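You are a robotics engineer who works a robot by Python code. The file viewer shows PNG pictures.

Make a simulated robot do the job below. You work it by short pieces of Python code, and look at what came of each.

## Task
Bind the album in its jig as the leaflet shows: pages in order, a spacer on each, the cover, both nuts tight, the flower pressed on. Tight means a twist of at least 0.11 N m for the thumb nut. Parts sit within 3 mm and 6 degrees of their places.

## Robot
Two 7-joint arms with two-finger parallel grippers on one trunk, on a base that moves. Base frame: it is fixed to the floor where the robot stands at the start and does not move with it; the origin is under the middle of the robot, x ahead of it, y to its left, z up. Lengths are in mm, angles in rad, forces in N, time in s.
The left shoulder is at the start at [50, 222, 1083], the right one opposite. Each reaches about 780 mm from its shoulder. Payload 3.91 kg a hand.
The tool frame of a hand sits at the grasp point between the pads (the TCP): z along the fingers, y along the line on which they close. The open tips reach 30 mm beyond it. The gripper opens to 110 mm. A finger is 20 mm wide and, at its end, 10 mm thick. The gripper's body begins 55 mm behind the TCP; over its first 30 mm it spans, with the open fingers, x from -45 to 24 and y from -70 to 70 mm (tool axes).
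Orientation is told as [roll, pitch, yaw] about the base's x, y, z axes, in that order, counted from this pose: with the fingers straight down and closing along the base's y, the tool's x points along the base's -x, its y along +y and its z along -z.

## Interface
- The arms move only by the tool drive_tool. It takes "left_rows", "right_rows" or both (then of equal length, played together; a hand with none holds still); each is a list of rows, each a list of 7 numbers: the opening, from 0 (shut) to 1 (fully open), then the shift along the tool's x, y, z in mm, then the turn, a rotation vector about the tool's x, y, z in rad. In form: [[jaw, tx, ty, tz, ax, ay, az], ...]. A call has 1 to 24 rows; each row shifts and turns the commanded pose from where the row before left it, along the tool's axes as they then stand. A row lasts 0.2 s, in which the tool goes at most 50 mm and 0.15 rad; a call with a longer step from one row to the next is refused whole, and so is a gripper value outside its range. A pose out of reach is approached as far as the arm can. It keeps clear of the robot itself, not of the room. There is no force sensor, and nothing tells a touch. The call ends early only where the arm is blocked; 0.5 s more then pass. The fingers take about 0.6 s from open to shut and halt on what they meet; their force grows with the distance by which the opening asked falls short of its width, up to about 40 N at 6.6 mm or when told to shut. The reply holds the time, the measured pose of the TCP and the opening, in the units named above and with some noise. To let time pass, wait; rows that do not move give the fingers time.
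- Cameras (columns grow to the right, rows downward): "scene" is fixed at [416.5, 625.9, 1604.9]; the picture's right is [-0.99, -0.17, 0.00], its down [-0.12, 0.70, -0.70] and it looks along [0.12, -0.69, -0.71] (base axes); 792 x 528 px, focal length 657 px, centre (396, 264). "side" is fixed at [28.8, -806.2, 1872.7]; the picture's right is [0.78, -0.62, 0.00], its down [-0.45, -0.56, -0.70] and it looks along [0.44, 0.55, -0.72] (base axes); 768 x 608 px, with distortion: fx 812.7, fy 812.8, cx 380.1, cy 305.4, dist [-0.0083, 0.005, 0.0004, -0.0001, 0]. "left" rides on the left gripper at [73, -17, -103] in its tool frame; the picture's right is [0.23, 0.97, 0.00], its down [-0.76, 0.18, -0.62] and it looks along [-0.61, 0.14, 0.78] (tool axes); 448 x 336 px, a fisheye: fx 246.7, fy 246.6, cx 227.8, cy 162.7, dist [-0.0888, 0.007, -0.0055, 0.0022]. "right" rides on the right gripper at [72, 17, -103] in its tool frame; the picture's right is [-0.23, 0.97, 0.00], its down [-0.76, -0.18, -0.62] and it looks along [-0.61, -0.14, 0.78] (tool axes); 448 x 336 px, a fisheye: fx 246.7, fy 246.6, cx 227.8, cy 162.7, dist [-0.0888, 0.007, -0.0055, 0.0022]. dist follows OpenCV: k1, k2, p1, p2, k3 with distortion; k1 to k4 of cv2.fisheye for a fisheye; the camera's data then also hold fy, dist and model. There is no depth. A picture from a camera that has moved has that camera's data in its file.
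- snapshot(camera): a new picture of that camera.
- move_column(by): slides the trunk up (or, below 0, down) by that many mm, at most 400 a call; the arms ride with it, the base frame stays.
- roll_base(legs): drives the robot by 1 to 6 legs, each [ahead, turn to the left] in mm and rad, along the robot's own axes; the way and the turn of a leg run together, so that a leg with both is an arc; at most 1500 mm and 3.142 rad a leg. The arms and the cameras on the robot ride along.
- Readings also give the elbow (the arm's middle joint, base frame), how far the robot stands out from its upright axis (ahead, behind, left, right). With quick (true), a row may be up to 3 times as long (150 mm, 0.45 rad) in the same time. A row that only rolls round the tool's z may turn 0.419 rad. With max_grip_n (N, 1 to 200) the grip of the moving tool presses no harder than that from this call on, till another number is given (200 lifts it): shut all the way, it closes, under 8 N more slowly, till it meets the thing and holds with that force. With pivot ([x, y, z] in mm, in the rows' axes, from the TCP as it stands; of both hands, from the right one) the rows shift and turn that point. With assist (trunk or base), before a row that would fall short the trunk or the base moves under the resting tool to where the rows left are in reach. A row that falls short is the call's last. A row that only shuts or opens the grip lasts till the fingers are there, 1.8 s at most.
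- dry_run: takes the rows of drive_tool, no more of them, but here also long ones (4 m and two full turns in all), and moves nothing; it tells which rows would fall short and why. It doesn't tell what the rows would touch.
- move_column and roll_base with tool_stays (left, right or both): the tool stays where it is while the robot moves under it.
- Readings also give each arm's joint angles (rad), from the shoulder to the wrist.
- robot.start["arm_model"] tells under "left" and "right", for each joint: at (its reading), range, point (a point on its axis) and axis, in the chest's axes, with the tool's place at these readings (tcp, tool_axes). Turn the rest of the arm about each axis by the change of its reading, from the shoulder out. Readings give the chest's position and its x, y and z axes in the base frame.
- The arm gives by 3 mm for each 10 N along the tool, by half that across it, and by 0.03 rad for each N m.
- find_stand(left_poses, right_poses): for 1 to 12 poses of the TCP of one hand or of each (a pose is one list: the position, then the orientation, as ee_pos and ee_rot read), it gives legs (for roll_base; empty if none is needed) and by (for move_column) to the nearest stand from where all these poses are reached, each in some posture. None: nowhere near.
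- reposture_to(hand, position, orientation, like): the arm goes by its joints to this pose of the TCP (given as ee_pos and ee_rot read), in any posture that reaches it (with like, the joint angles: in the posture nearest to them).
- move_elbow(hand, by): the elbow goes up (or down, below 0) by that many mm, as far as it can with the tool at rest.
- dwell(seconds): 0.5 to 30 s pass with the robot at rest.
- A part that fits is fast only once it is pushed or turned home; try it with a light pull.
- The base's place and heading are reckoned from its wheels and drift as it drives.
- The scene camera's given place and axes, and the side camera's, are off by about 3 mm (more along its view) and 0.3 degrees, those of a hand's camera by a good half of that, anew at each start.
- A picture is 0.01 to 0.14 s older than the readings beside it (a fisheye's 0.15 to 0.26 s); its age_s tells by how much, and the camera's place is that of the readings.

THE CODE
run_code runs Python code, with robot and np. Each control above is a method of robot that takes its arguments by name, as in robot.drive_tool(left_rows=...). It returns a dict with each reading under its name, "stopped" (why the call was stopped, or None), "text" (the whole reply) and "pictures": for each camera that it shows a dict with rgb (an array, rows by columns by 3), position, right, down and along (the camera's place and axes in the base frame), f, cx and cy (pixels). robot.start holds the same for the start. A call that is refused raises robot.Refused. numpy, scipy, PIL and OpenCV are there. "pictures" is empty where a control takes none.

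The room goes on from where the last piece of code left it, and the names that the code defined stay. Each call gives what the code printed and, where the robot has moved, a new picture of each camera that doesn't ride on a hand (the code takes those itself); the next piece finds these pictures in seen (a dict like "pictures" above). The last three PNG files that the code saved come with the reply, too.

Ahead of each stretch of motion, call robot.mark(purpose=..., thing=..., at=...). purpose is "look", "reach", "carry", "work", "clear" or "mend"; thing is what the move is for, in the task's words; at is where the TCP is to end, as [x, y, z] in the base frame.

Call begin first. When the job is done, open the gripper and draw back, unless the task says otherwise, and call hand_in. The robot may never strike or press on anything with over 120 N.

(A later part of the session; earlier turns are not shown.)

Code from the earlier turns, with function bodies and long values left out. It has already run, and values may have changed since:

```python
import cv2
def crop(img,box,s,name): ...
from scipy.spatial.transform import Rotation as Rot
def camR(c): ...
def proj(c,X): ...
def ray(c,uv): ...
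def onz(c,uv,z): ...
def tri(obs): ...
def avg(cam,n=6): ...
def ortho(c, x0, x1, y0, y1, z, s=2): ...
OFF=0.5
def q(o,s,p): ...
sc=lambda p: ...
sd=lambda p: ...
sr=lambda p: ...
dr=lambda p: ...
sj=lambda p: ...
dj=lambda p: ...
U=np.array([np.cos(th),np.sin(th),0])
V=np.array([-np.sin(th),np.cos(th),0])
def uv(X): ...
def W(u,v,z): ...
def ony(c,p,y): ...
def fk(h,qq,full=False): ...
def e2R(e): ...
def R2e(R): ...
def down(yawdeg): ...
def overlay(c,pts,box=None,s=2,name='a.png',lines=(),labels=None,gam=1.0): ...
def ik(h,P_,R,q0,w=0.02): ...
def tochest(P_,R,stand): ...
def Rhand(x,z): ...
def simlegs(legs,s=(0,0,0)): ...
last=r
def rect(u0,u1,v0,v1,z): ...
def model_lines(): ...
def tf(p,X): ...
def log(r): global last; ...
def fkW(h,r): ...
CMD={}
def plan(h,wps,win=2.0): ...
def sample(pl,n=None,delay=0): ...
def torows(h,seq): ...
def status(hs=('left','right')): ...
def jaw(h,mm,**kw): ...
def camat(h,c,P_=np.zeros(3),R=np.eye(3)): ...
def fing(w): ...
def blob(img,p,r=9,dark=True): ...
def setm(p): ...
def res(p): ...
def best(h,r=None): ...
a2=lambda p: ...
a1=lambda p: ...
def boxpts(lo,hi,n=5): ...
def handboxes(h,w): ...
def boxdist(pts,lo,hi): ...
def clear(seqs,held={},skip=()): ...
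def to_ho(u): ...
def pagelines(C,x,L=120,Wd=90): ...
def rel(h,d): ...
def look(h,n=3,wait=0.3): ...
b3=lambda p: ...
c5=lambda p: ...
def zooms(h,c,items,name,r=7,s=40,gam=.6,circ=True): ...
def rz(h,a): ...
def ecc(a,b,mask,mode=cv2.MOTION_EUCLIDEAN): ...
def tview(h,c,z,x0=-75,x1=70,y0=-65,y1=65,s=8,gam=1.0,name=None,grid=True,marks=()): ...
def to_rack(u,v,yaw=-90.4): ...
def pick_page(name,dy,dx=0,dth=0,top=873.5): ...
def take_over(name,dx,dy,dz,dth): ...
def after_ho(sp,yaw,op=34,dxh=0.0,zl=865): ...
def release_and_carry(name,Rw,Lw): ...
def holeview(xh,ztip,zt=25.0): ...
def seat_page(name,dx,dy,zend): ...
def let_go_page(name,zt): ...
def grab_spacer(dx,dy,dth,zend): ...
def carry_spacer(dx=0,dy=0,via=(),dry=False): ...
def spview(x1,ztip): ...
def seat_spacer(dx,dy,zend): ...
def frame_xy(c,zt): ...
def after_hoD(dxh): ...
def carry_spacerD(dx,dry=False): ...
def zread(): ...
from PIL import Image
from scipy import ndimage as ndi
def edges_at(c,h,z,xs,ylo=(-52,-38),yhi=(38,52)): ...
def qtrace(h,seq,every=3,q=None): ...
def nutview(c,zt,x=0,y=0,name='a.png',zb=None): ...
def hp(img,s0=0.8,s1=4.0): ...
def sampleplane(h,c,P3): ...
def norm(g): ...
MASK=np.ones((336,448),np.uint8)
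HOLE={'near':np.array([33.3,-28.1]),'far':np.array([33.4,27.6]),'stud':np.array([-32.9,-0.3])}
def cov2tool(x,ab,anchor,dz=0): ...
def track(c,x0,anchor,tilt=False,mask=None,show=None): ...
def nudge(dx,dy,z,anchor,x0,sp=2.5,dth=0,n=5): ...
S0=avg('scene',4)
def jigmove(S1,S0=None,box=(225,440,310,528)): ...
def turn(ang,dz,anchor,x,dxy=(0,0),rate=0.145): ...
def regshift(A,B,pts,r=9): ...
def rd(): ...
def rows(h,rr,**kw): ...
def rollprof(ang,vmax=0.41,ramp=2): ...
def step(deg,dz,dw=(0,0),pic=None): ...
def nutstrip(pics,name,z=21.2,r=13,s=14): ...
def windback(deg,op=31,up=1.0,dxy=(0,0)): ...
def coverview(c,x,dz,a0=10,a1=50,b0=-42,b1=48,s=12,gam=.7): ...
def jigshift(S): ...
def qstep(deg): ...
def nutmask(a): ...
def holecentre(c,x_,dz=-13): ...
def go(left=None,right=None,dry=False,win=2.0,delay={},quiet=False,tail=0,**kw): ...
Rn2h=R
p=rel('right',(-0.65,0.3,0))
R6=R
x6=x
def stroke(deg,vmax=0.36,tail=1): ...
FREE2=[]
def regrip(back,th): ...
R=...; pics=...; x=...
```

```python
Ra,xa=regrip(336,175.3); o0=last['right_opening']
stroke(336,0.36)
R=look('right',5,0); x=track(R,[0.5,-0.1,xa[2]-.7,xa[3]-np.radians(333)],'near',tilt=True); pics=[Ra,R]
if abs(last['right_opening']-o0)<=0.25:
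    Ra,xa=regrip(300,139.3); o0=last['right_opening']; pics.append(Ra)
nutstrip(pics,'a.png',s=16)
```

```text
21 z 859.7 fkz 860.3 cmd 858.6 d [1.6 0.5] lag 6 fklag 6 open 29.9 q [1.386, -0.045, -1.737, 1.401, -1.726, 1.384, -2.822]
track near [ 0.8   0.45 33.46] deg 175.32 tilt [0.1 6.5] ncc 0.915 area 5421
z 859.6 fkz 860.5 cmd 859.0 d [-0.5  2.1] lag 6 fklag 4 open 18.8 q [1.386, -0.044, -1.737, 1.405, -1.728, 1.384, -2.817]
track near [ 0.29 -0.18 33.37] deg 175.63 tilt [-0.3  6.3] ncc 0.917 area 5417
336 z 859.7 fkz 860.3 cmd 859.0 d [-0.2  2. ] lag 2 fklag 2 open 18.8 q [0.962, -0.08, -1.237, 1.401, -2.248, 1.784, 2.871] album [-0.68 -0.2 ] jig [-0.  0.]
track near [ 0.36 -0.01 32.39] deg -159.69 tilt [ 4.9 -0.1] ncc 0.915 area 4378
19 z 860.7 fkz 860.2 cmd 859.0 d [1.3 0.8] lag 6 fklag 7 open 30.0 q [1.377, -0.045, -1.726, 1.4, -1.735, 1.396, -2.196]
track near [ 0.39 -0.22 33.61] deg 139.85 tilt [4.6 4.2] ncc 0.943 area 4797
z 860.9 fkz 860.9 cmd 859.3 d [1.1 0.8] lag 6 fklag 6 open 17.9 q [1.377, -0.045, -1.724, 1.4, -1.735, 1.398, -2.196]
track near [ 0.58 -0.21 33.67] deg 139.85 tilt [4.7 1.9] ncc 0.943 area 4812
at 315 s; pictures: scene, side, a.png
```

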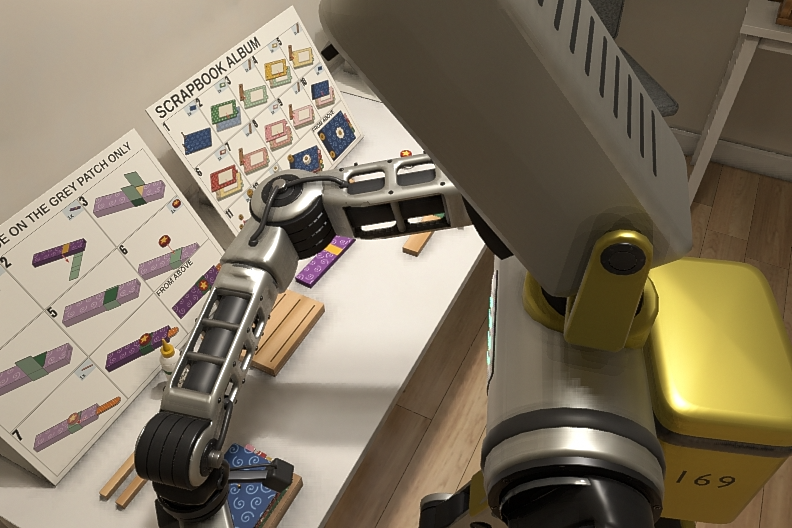

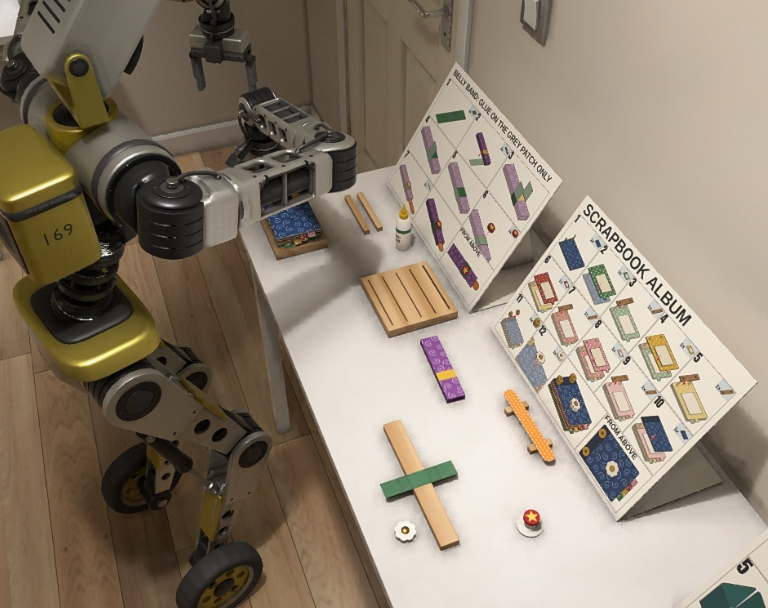

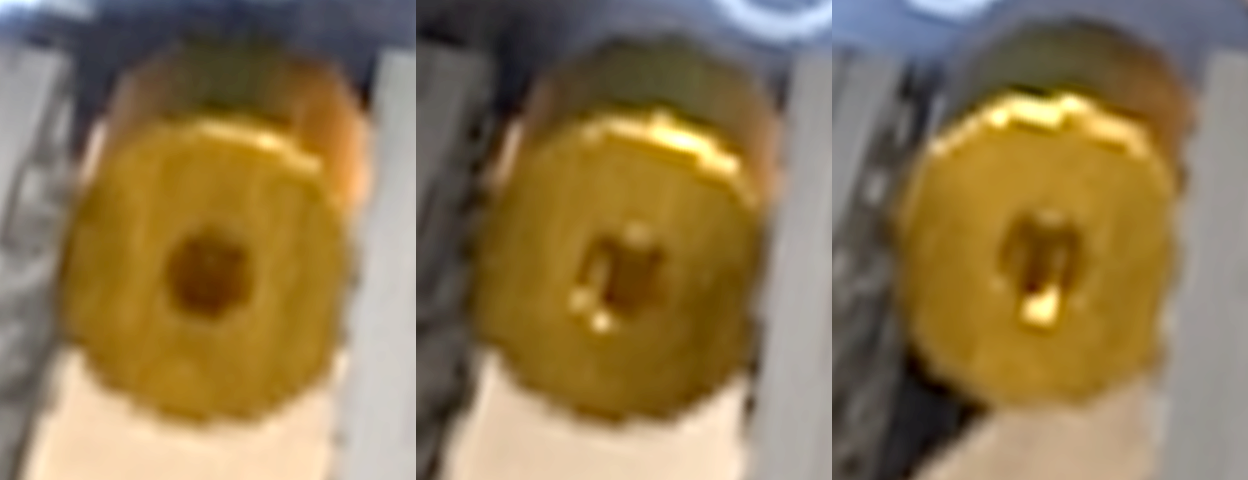

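```python
stroke(130,0.33,tail=0); tot=130; ops=[o0,last['right_opening']]
while tot<290:
    slipped=max(ops)-min(ops)>0.25
    d=14 if slipped else 26
    rows('right',[[0,0,0,0,0,0,np.radians(d/2)]]*2); tot+=d; ops.append(last['right_opening']); print(tot,rd())
    if slipped and max(ops[1:])>18.6 and ops[-1]<max(ops[1:])-0.3: break
S=avg('scene',3); print(ops,'album',regshift(S0,S,[(268,474)])[0],'jig',jigshift(S))
R=look('right',5,0); nutstrip([Ra,R],'a.png',s=20)
```

```text
130 z 860.5 fkz 859.7 cmd 859.3 d [0.9 0.2] lag 13 fklag 11 open 18.0 q [1.244, -0.031, -1.574, 1.407, -1.894, 1.522, 0.04] album [-0.61  0.1 ] jig [-0.   -0.01]
156 z 861.3 fkz 859.7 cmd 859.3 d [-0.2  1.7] lag 14 fklag 12 open 18.3 q [1.216, -0.031, -1.541, 1.407, -1.927, 1.55, 0.483]
170 z 860.3 fkz 860.0 cmd 859.3 d [0.7 0.6] lag 13 fklag 11 open 19.1 q [1.199, -0.038, -1.518, 1.395, -1.941, 1.569, 0.716]
184 z 860.3 fkz 860.2 cmd 859.3 d [0.5 0.3] lag 7 fklag 8 open 18.9 q [1.182, -0.038, -1.497, 1.396, -1.963, 1.587, 0.956]
198 z 861.1 fkz 859.8 cmd 859.3 d [-0.1  2.3] lag 12 fklag 14 open 18.1 q [1.164, -0.038, -1.477, 1.398, -1.984, 1.602, 1.189]
[17.9, 18.0, 18.3, 19.1, 18.9, 18.1] album [-0.67 -0.16] jig [-0.   -0.01]
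at 320 s; pictures: scene, side, a.png
```

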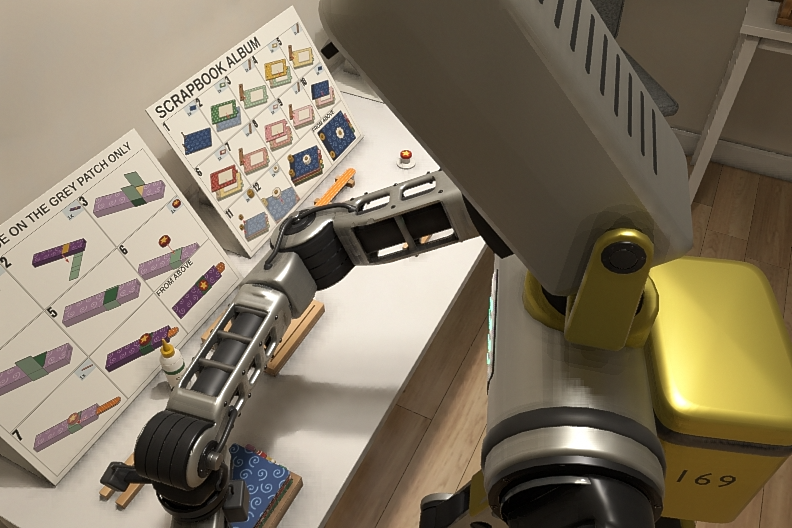

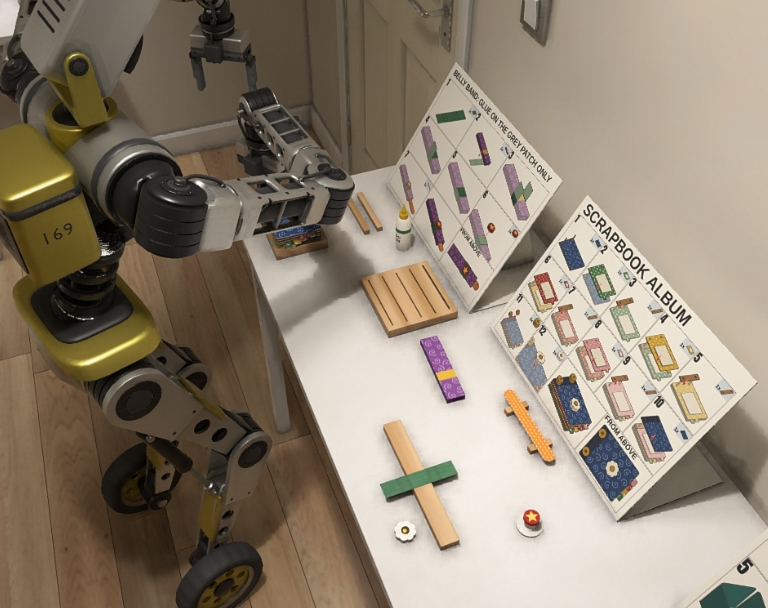

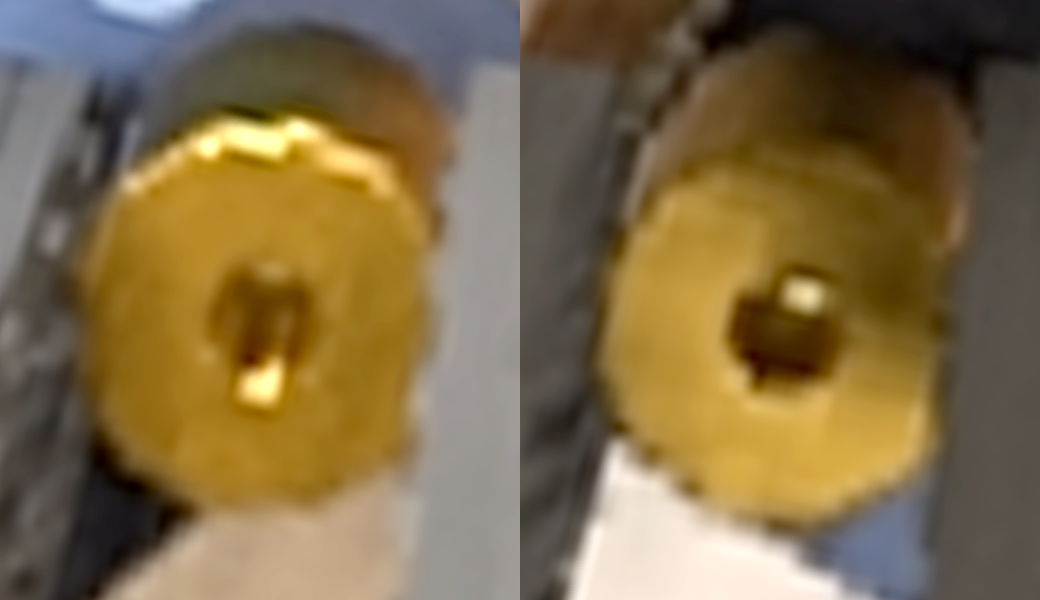

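```python
zt=849.6-780
a=tview('right',Rn2h,zt-8,-45,25,-160,-90,12,1.2,'a.png')
rdg=Rn2h['read']; print(rdg['right_ee_pos'],uv(Rn2h['cmd'][0]))
Sd=avg('side',10)
Image.fromarray(cv2.resize(Sd['rgb'][340:520,515:690],None,fx=6,fy=6,interpolation=cv2.INTER_CUBIC)).save('b.png')
Image.fromarray(cv2.resize(Sd['rgb'][510:552,384:426],None,fx=16,fy=16,interpolation=cv2.INTER_CUBIC)).save('c.png')
```

```text
[461.3, -247.3, 849.6] [ 513. -103.  846.]
at 320 s; pictures: a.png, b.png, c.png
```

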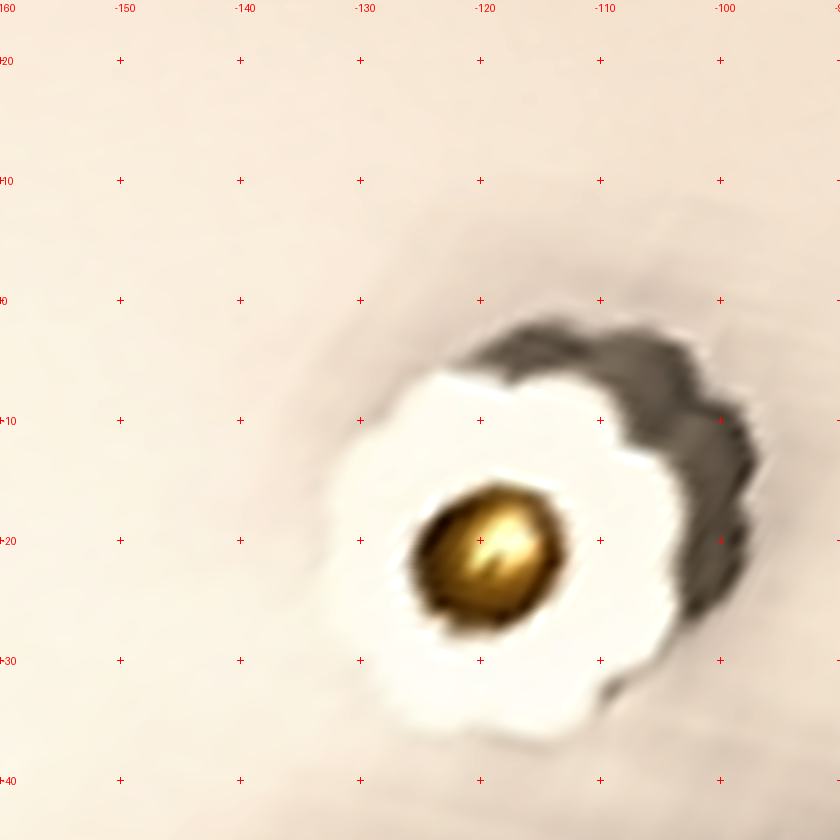

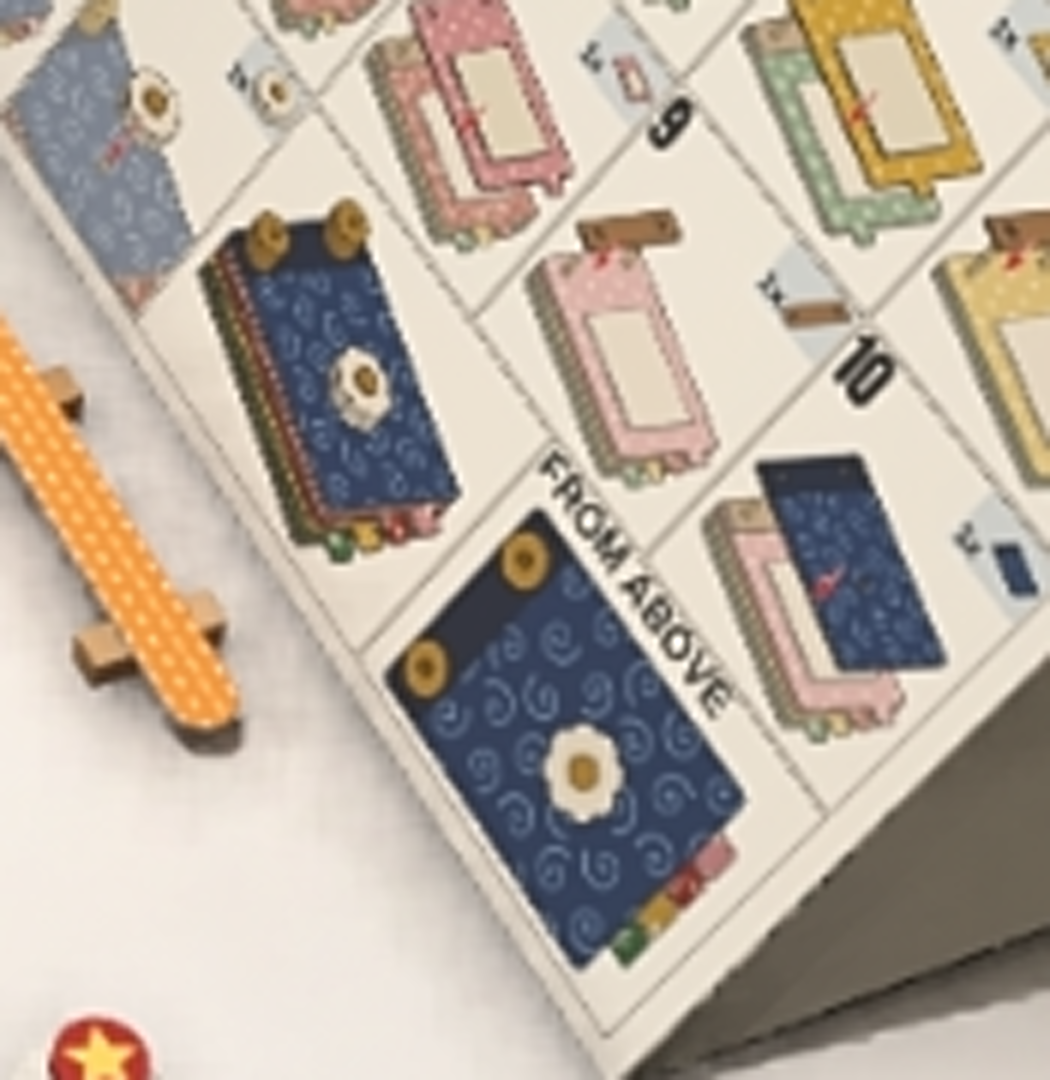

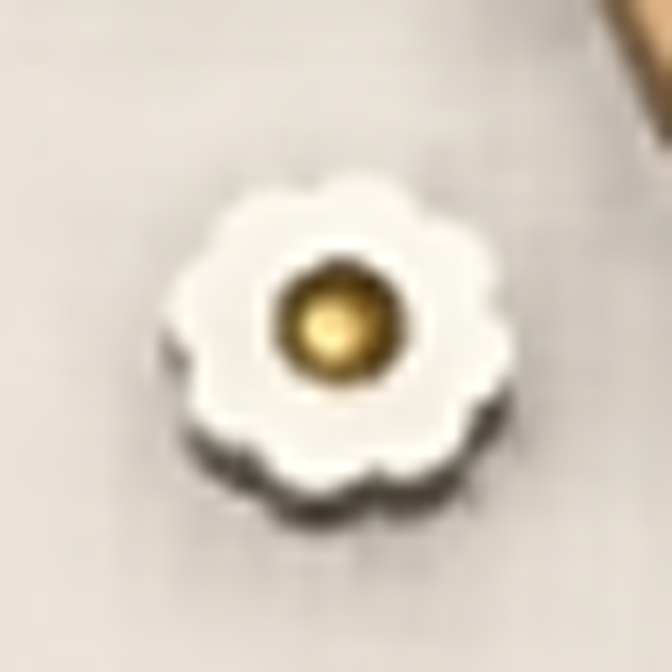

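```python
src=np.float32([[386,679],[538,506],[746,797],[581,970]]); src=(src+.5)/6-.5+np.float32([515,340])
s=6; dst=np.float32([[0,0],[89,0],[89,122],[0,122]])*s+30
H=cv2.getPerspectiveTransform(src.astype(np.float32),dst); rect=cv2.warpPerspective(Sd['rgb'],H,(89*s+60,135*s+60),flags=cv2.INTER_CUBIC)
Image.fromarray(rect).save('a.png')
def petal(g,cx,cy,r0,r1,n=8):
    th=np.linspace(0,2*np.pi,360,endpoint=False); rr=np.linspace(r0,r1,30)
    P=ndi.map_coordinates(g,[cy+np.outer(rr,np.sin(th)),cx+np.outer(rr,np.cos(th))],order=1).mean(0)
    F=np.fft.rfft(P); return {k:(round(abs(F[k])/180,1),round(float(np.degrees(-np.angle(F[k])/k)),1)) for k in (1,6,7,8,9,10)}
g=rect.astype(float).mean(2); m=ndi.binary_fill_holes(g>150); lab,n=ndi.label(m); k=lab[30+75*s,30+44*s+50]; cy,cx=ndi.center_of_mass(lab==k)
print((cx-30)/s,(cy-30)/s,np.sqrt((lab==k).sum()/np.pi)/s,petal(g,cx,cy,12.5*s,17*s))
# the flower on the table, from the side camera, on the plane z=788
s=10; uu,vv=np.meshgrid(np.arange(490,540,1/s),np.arange(-246,-196,1/s),indexing='xy')
P3=uu[...,None]*U+vv[...,None]*V+np.array([0,0,788.]); pp=(proj(Sd,P3)-OFF).astype(np.float32)
fl=cv2.remap(Sd['rgb'],pp[...,0],pp[...,1],cv2.INTER_CUBIC); g=fl.astype(float).mean(2)
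m=ndi.binary_fill_holes(g>236); lab,n=ndi.label(m); k=lab[250,250]; cy,cx=ndi.center_of_mass(lab==k)
print(490+cx/s,-246+cy/s,np.sqrt((lab==k).sum()/np.pi)/s,petal((lab==k)*100.,cx,cy,12*s,17*s))
Image.fromarray(fl[::-1]).save('b.png')
c=Rn2h; Pf=c['cmd'][0]+c['cmd'][1]@np.array([-20.6,-118.2,0]); print(uv(Pf))
```

```text
44.416666666666664 67.41666666666667 67.59688170447151 {1: (np.float64(63.7), 94.7), 6: (np.float64(10.7), -24.8), 7: (np.float64(5.6), -17.7), 8: (np.float64(6.1), -22.5), 9: (np.float64(6.7), -8.7), 10: (np.float64(3.6), -13.6)}
516.7435653599642 -220.34968549709345 14.613490433182113 {1: (np.float64(0.1), 150.4), 6: (np.float64(0.8), 7.7), 7: (np.float64(1.1), 4.9), 8: (np.float64(18.7), 11.6), 9: (np.float64(1.7), 0.7), 10: (np.float64(1.7), 10.7)}
[ 516.95 -222.92  846.  ]
at 320 s; pictures: a.png, b.png
```

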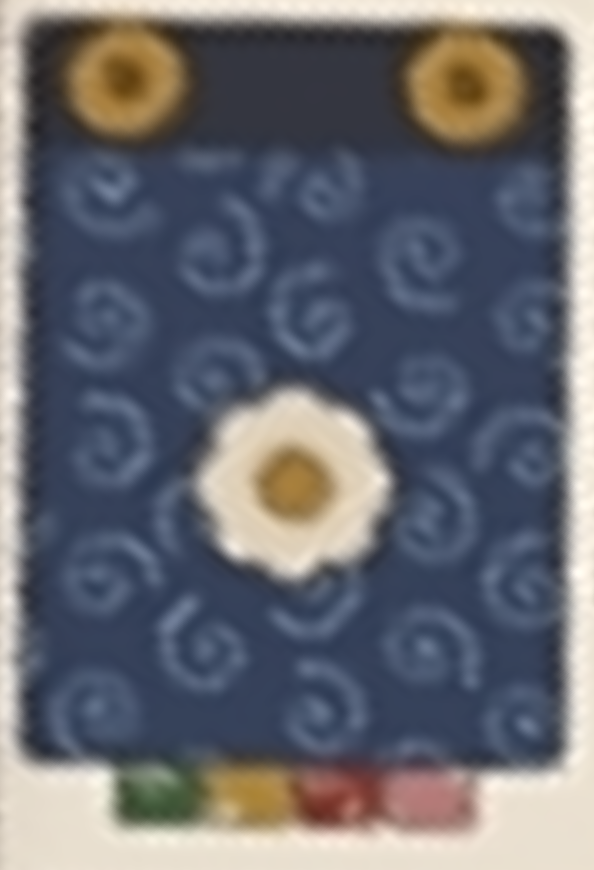

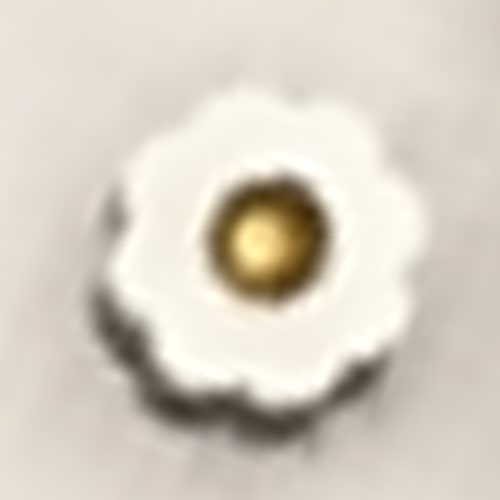

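```python
robot.mark(purpose='clear',thing='second nut',at=[float(v) for v in np.r_[CMD['right'][0][:2],890]])
jaw('right',32)
p=CMD['right'][0]; print(np.degrees(Rot.from_matrix(CMD['right'][1]@down(0).T).as_rotvec()))
FL=W(517,-222.5,0)
for yw in (-10.9,-55.9):
    Rw=[(np.r_[p[:2],890],down(-146),32,18,0.148),(W(560,400,915),down(-125),38,46,0.148),(W(578,200,915),down(-100),42,48,0.148),(W(552,-20,910),down(-75 if yw<-30 else -50),44,48,0.148),(FL+[0,0,875],down(yw),44,42,0.148),(FL+[0,0,846],None,44,18)]
    seqs=go(right=Rw,dry=True,tail=1); qn=qtrace('right',seqs['right'],4); clear(seqs)
tview('right',Rn2h,69.6-12,-110,25,-170,-20,5,1.0,'a.png');
```

```text
right: cmd [542.21 535.87 859.3 ] read-cmd [0.04 2.29 1.9 ] fk-cmd [1.17 0.75 1.07] rot(mrad) [2. 5. 4.] open 31.7 q [ 1.16 -0.04 -1.48  1.4  -1.99  1.6   1.2 ] elbow [ 569.  254. 1050.]
t 321.0 chest [291.5, 256.3, 1164.6] stopped None
[  -0.   -0. -150.]
rows 25
right hand would fall short: row 12, 13 (row 12: joint 7 at its end (1 is at the shoulder); short by 27.0 mm and 0.052 rad; another posture of the arm reaches the last pose; with assist the robot looks for a place from which the rows are in reach)
0 [542. 536. 864.] [ 1.17 -0.04 -1.47  1.41 -1.98  1.61  1.2 ] 0.0 0.0
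4 [555. 439. 908.] [ 1.23  0.3  -1.43  1.83 -1.88  1.69  0.95] 0.0 0.0
8 [573. 255. 915.] [ 1.21  0.97 -1.4   2.26 -1.81  1.6   0.31] 0.0 0.0
12 [566.  97. 913.] [ 1.16  1.61 -1.43  2.38 -1.76  1.37 -0.7 ] 0.0 0.0
16 [547. -51. 905.] [ 1.12  2.03 -1.55  2.2  -1.64  1.14 -1.87] 0.0 0.0
20 [ 520. -204.  876.] [ 1.4   2.15 -1.84  1.76 -1.56  1.14 -2.97] 1.0 0.011
24 [ 517. -222.  846.] [ 1.28  2.09 -1.9   1.72 -1.57  0.97 -2.97] 6.9 0.073
{('right', 'f-', 'posts'): (8, 0), ('right', 'f+', 'posts'): (7, 0)}
rows 24
every row is in reach
0 [542. 536. 864.] [ 1.17 -0.04 -1.47  1.41 -1.98  1.61  1.2 ] 0.0 0.0
4 [555. 442. 907.] [ 1.23  0.29 -1.43  1.82 -1.88  1.69  0.96] 0.0 0.0
8 [573. 261. 915.] [ 1.21  0.95 -1.4   2.25 -1.81  1.6   0.34] 0.0 0.0
12 [563.  77. 912.] [ 1.15  1.68 -1.44  2.37 -1.75  1.34 -0.61] 0.0 0.0
16 [539. -94. 897.] [ 1.13  2.09 -1.61  2.1  -1.6   1.09 -1.63] 0.0 0.0
20 [ 517. -221.  862.] [ 1.21  2.1  -1.83  1.68 -1.42  0.99 -2.34] 0.0 0.0
23 [ 517. -222.  846.] [ 1.22  2.07 -1.88  1.65 -1.42  0.94 -2.35] 0.0 0.0
{('right', 'f-', 'posts'): (8, 0), ('right', 'f+', 'posts'): (7, 0)}
at 321 s; pictures: scene, side, a.png
```

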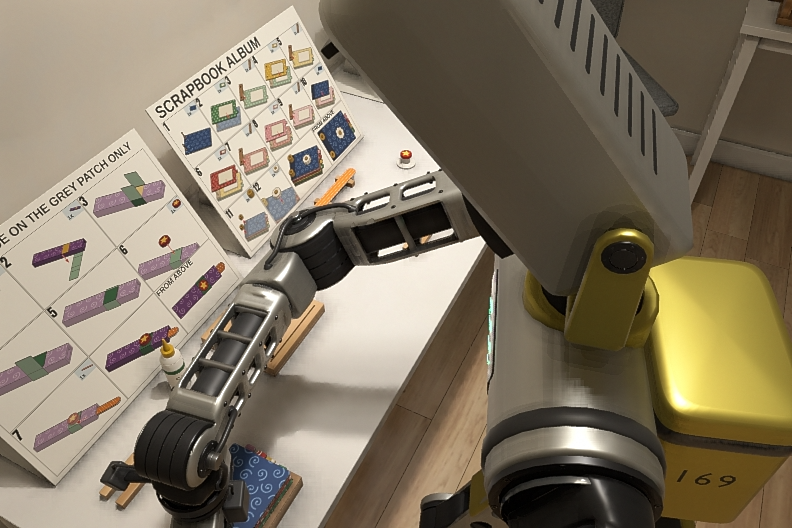

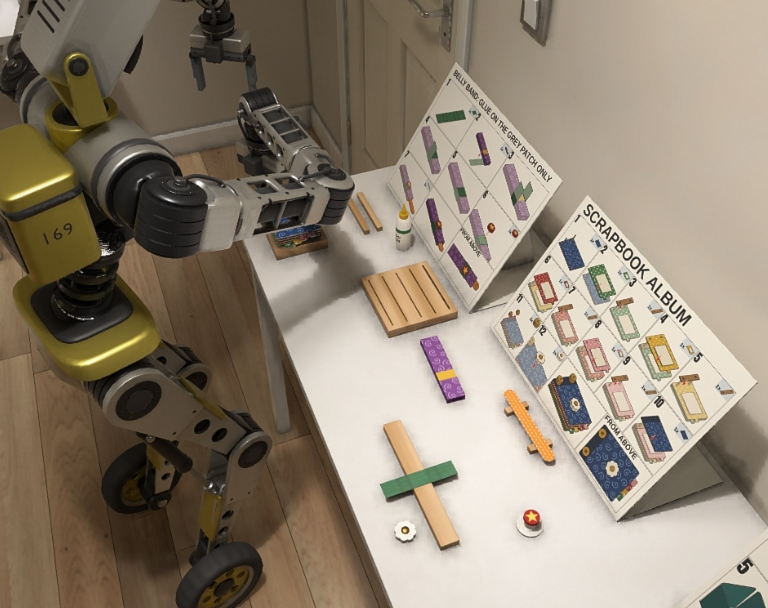

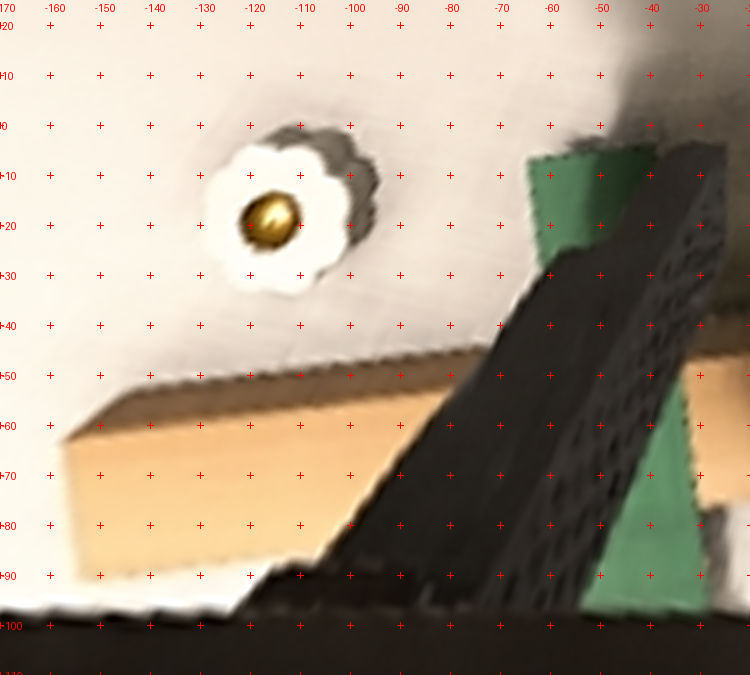

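```python
Rw=[(np.r_[p[:2],890],down(-146),32,18,0.148),(W(560,400,915),down(-125),36,46,0.148),(W(578,200,915),down(-100),40,48,0.148),(W(552,-20,910),down(-75),40,48,0.148),(FL+[0,0,875],down(-55.9),40,42,0.148),(FL+[0,0,846],None,40,18)]
robot.mark(purpose='reach',thing='flower',at=[float(FL[0]),float(FL[1]),811.5])
go(right=Rw,tail=1)
R=look('right',6,0); Rfh=R
zt=last['right_ee_pos'][2]-779.5
zooms('right',R,[(0,0,zt-8,[5.5,15.5]),(0,0,zt,[15.5])],'a.png',r=24,s=13,gam=1.3)
tview('right',R,zt-12,-60,50,-60,70,6,1.0,'c.png')
S1=avg('side',6); Image.fromarray(cv2.resize(S1['rgb'][175:270,245:345],None,fx=9,fy=9,interpolation=cv2.INTER_CUBIC)).save('b.png')
```

```text
rows 24
right: cmd [ 517.  -222.5  846. ] read-cmd [ 4.49 -0.16  0.4 ] fk-cmd [ 4.69  0.08 -0.29] rot(mrad) [ 1. -1.  1.] open 39.5 q [ 1.14  2.05 -1.84  1.63 -1.38  0.91 -2.36] elbow [ 302. -160. 1213.]
t 325.9 chest [291.5, 256.2, 1164.9] stopped None
at 326 s; pictures: scene, side, a.png, c.png, b.png
```

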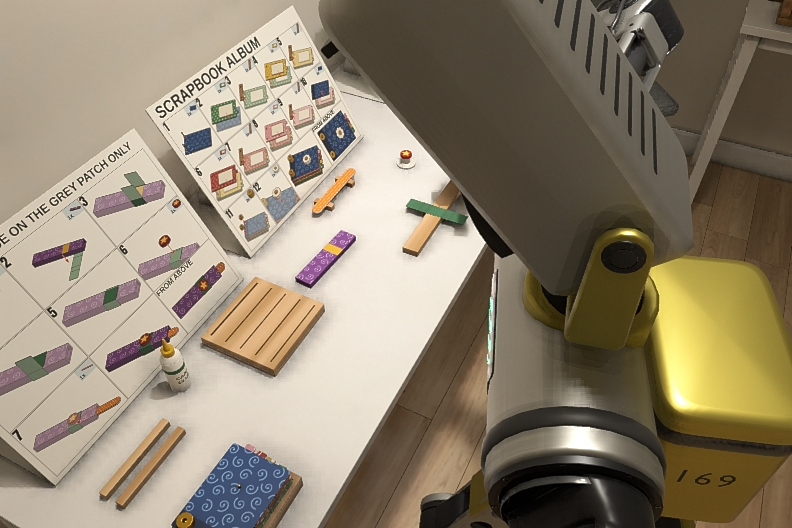

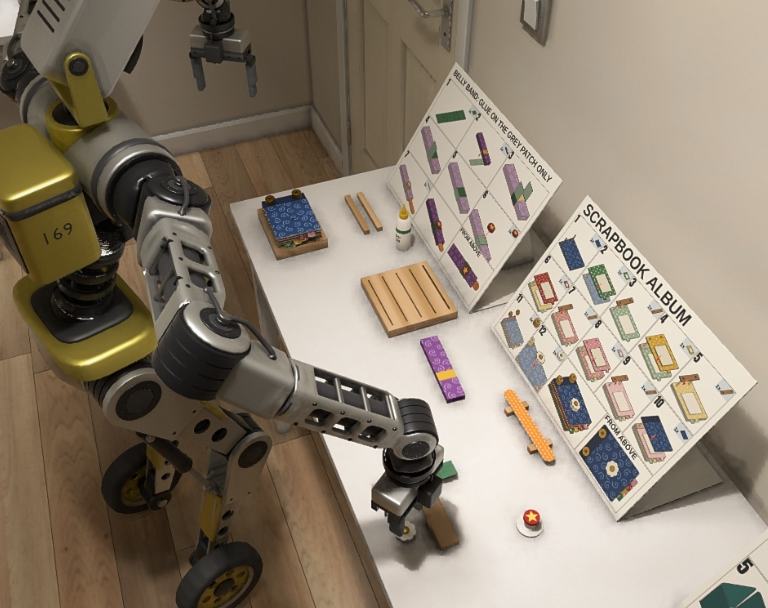

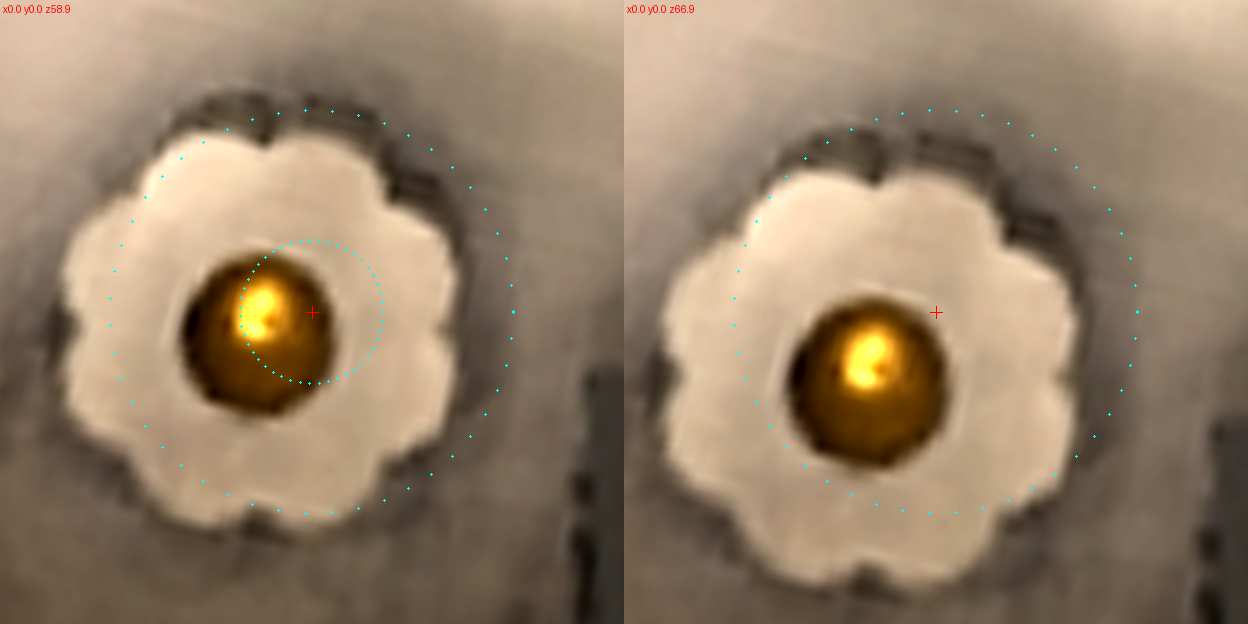

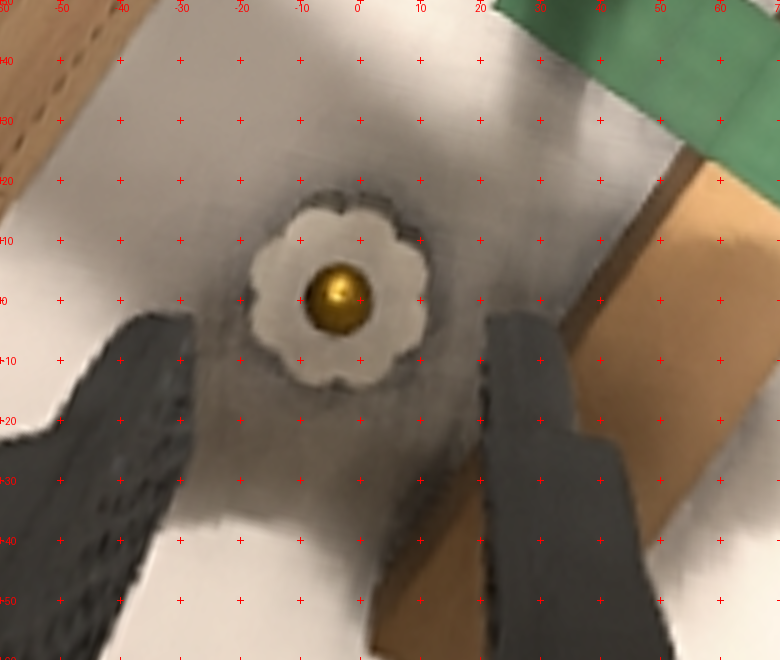

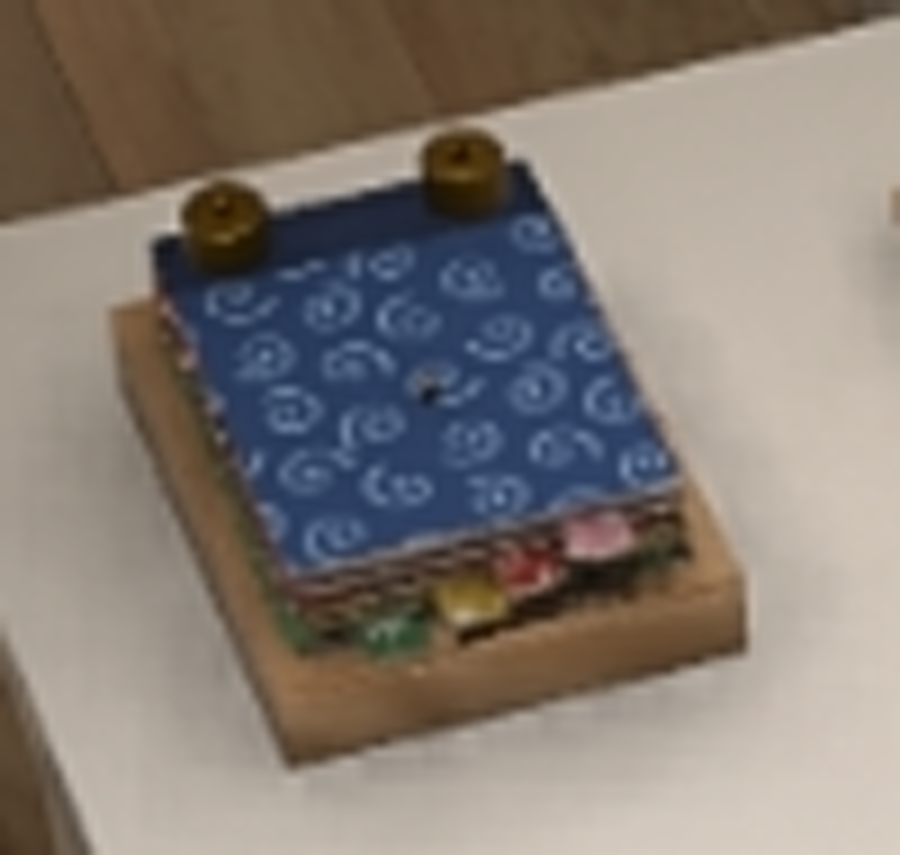

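```python
p=rel('right',(-1.0,-4.2,0))
go(right=[(np.r_[p[:2],830],rz('right',0.025),37,9),(np.r_[p[:2],811.3],None,36.5,6)],win=1.5,tail=1)
R=look('right',6,0)
zt=last['right_ee_pos'][2]-779.5
zooms('right',R,[(0,0,zt-8,[5.5,15.5]),(0,0,zt,[15.5])],'a.png',r=24,s=13,gam=1.3)
tview('right',R,zt-12,-60,50,-60,70,6,1.0,'c.png');
```

```text
rows 8
right: cmd [ 514.08 -225.68  811.3 ] read-cmd [ 3.64  1.66 -0.3 ] fk-cmd [ 3.98  2.35 -1.17] rot(mrad) [-1.  1.  3.] open 36.8 q [ 1.16  1.98 -1.97  1.57 -1.35  0.81 -2.36] elbow [ 315. -161. 1196.]
t 327.6 chest [292.4, 257.9, 1163.2] stopped None
at 328 s; pictures: scene, side, a.png, c.png
```

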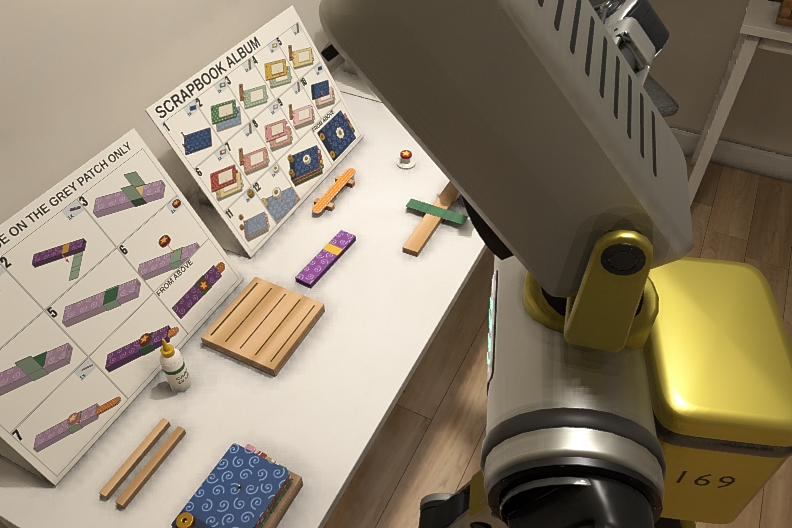

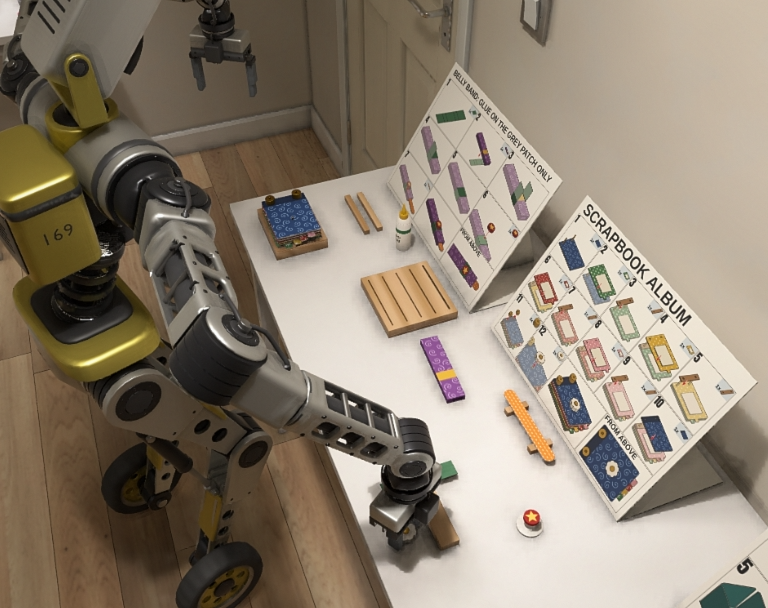

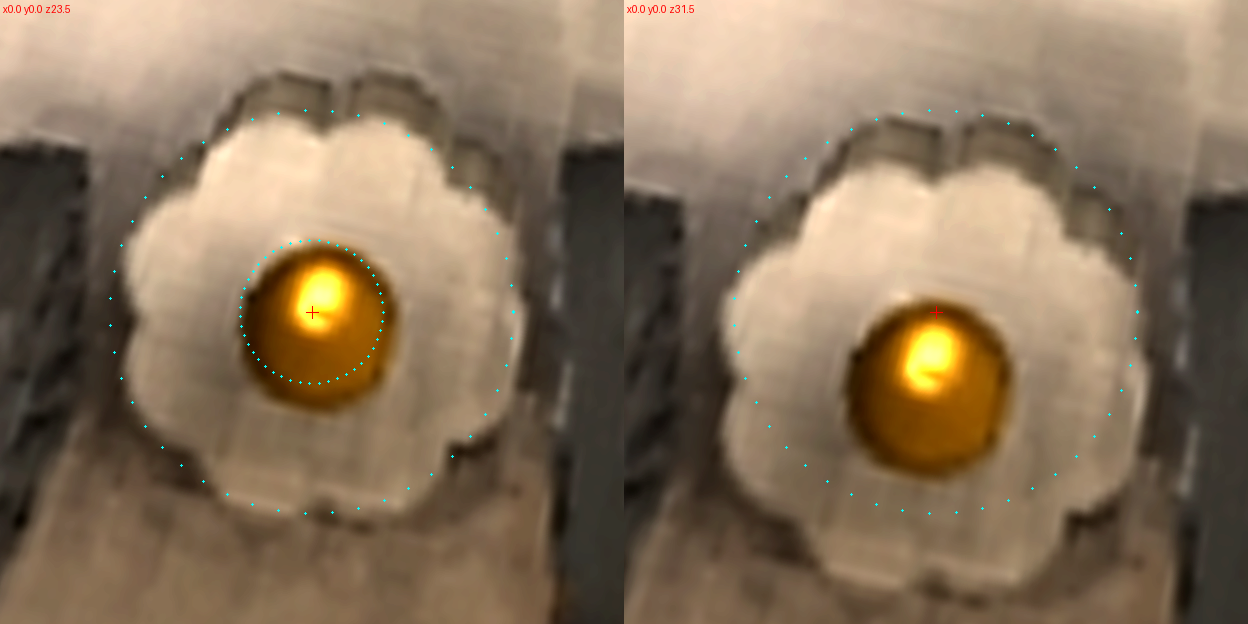

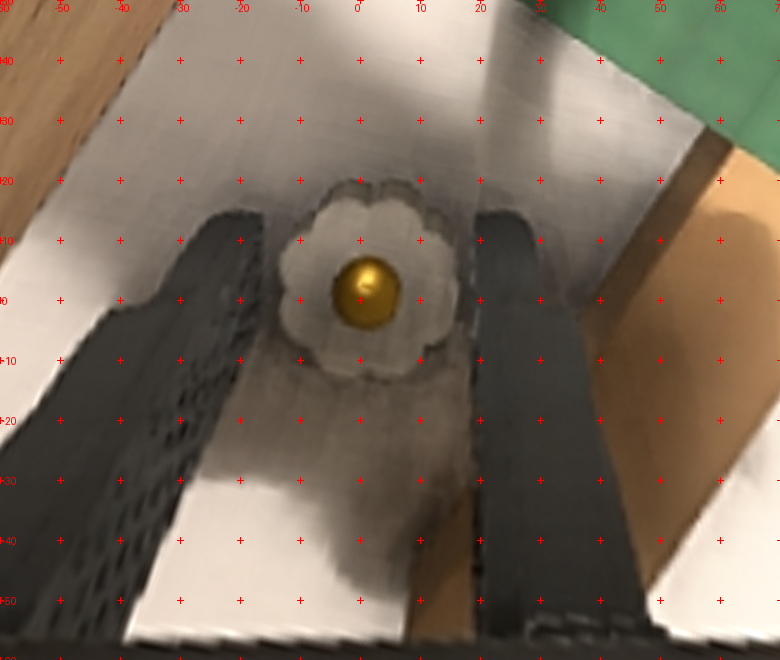

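```python
rows('right',[[34/110,0,0.5,0,0,0,0],[0,0,0,0,0,0,0]],max_grip_n=25); print(rd())
R=look('right',6,0); Rfg=R
zooms('right',R,[(0,0,23.5,[5.5,15.5]),(0,0,31.5,[15.5])],'a.png',r=24,s=13,gam=1.3)
CMD['right'][0]=CMD['right'][0]+W(3.0,0.5,0)
p=CMD['right'][0]; ST=W(567.9,469.4,0)
Rw=[(np.r_[p[:2],840],None,0,16),(W(530,-160,900),down(-50),0,40),(W(562,0,915),down(-35),0,48),(W(578,200,920),down(-12),0,48),(ST+[0,0,920]-40*V,down(18),0,46),(ST+[0,0,912],down(21.1),0,22)]
seqs=go(right=Rw,dry=True,tail=2); qn=qtrace('right',seqs['right'],3); clear(seqs)
```

```text
z 811.7 fkz 810.2 cmd 811.3 d [5.  1.6] lag 3 fklag 6 open 29.9 q [1.164, 1.977, -1.967, 1.573, -1.354, 0.812, -2.356]
rows 23
every row is in reach
0 [ 518. -225.  815.] [ 1.16  1.99 -1.95  1.58 -1.36  0.82 -2.36] 0.0 0.0
3 [ 524. -193.  870.] [ 1.12  2.11 -1.75  1.78 -1.43  0.97 -2.28] 0.0 0.0
6 [547. -76. 908.] [ 1.09  2.08 -1.53  2.14 -1.58  1.12 -2.02] 0.0 0.0
9 [567.  63. 917.] [ 1.12  1.73 -1.39  2.35 -1.71  1.33 -1.7 ] 0.0 0.0
12 [576. 202. 920.] [ 1.19  1.19 -1.38  2.33 -1.78  1.55 -1.5 ] 0.0 0.0
15 [572. 337. 920.] [ 1.27  0.67 -1.43  2.1  -1.8   1.65 -1.52] 0.0 0.0
18 [568. 449. 916.] [ 1.31  0.28 -1.47  1.77 -1.81  1.65 -1.7 ] 0.0 0.0
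21 [568. 469. 912.] [ 1.31  0.21 -1.48  1.69 -1.82  1.63 -1.74] 0.0 0.0
22 [568. 469. 912.] [ 1.31  0.21 -1.48  1.69 -1.82  1.63 -1.74] 0.0 0.0
{('right', 'f-', 'table'): (4, 0), ('right', 'f+', 'table'): (4, 0)}
at 329 s; pictures: scene, side, a.png
```

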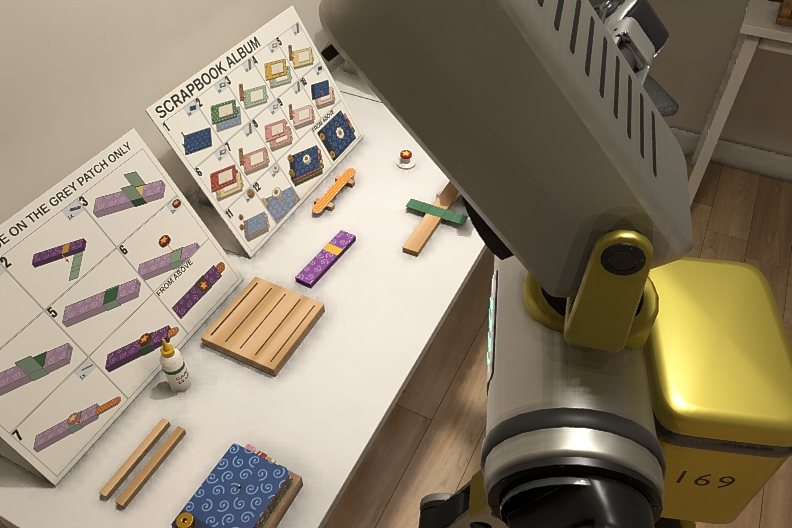

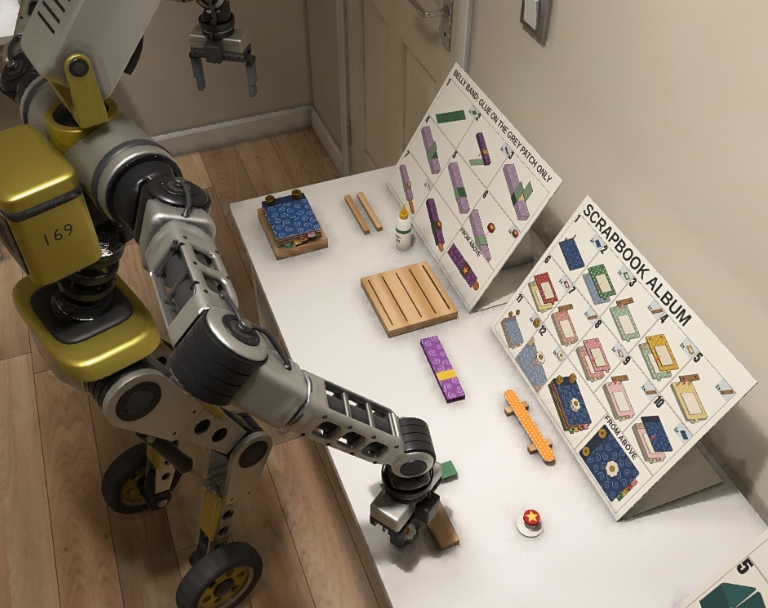

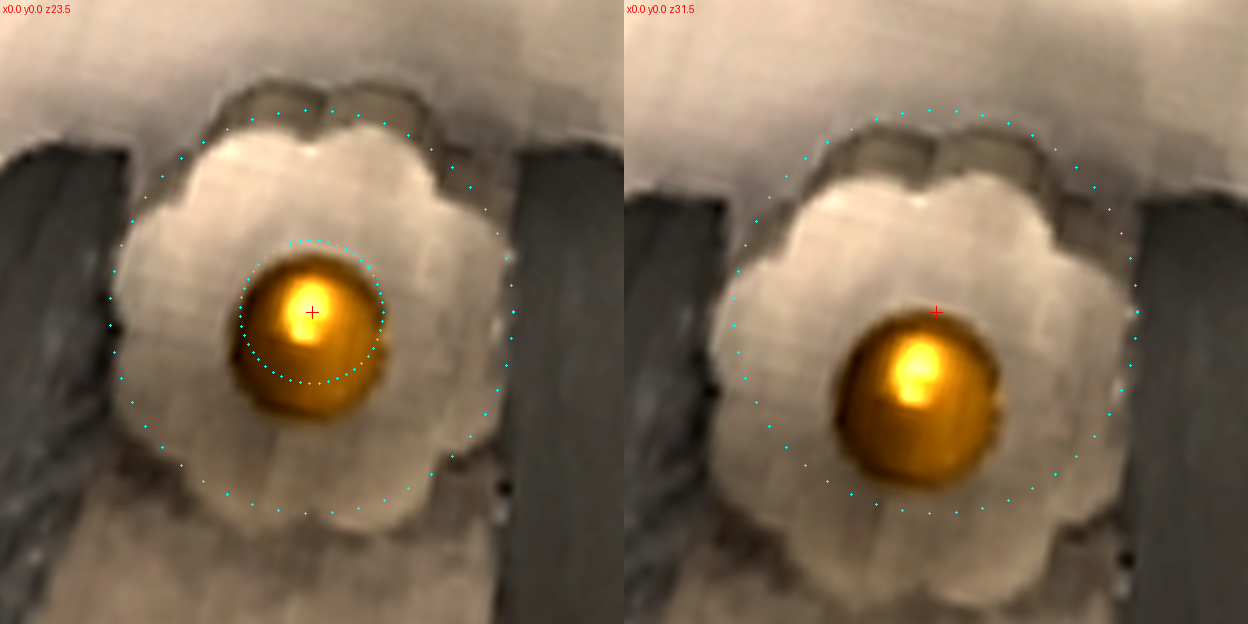

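```python
robot.mark(purpose='carry',thing='flower',at=[float(ST[0]),float(ST[1]),860.0])
go(right=Rw,tail=2)
R=look('right',8,0); Rsh=R
MASKF=MASK.copy()
def hullpix(pts): return cv2.convexHull((proj(camat('right',R),np.array(pts,float))-OFF).astype(np.float32)).astype(np.int32)
cv2.fillPoly(MASKF,[hullpix([(x_,y_,z_) for x_ in (-12,12) for y_ in (-28,28) for z_ in (-10,31)]+[(x_,y_,z_) for x_ in (-14,14) for y_ in (-38,38) for z_ in (-55,5)]+[(17,y_,32) for y_ in (-10,10)])],0)
x=track(R,[0,0,84,np.radians(112.5)],'stud',tilt=True,mask=MASKF,show='b.png')
ps=cov2tool(x,HOLE['stud'],'stud')
zooms('right',R,[(*ps,1.5),(*(ps-[0,0,5.5]),1.5)],'a.png',r=7,s=32)
tview('right',R,x[2],-60,70,-85,85,6,.7,'c.png');
```

```text
rows 23
right: cmd [567.9 469.4 912. ] read-cmd [-3.47  2.02 -0.6 ] fk-cmd [-2.45  2.99 -1.52] rot(mrad) [2. 1. 2.] open 29.9 q [ 1.28  0.2  -1.45  1.68 -1.85  1.66 -1.74] elbow [ 602.  182. 1078.]
t 333.5 chest [292.4, 257.9, 1163.5] stopped None
track stud [-2.37 -2.29 83.74] deg 112.86 tilt [-4.6  0.7] ncc 0.93 area 2851
at 334 s; pictures: scene, side, b.png, a.png, c.png
```

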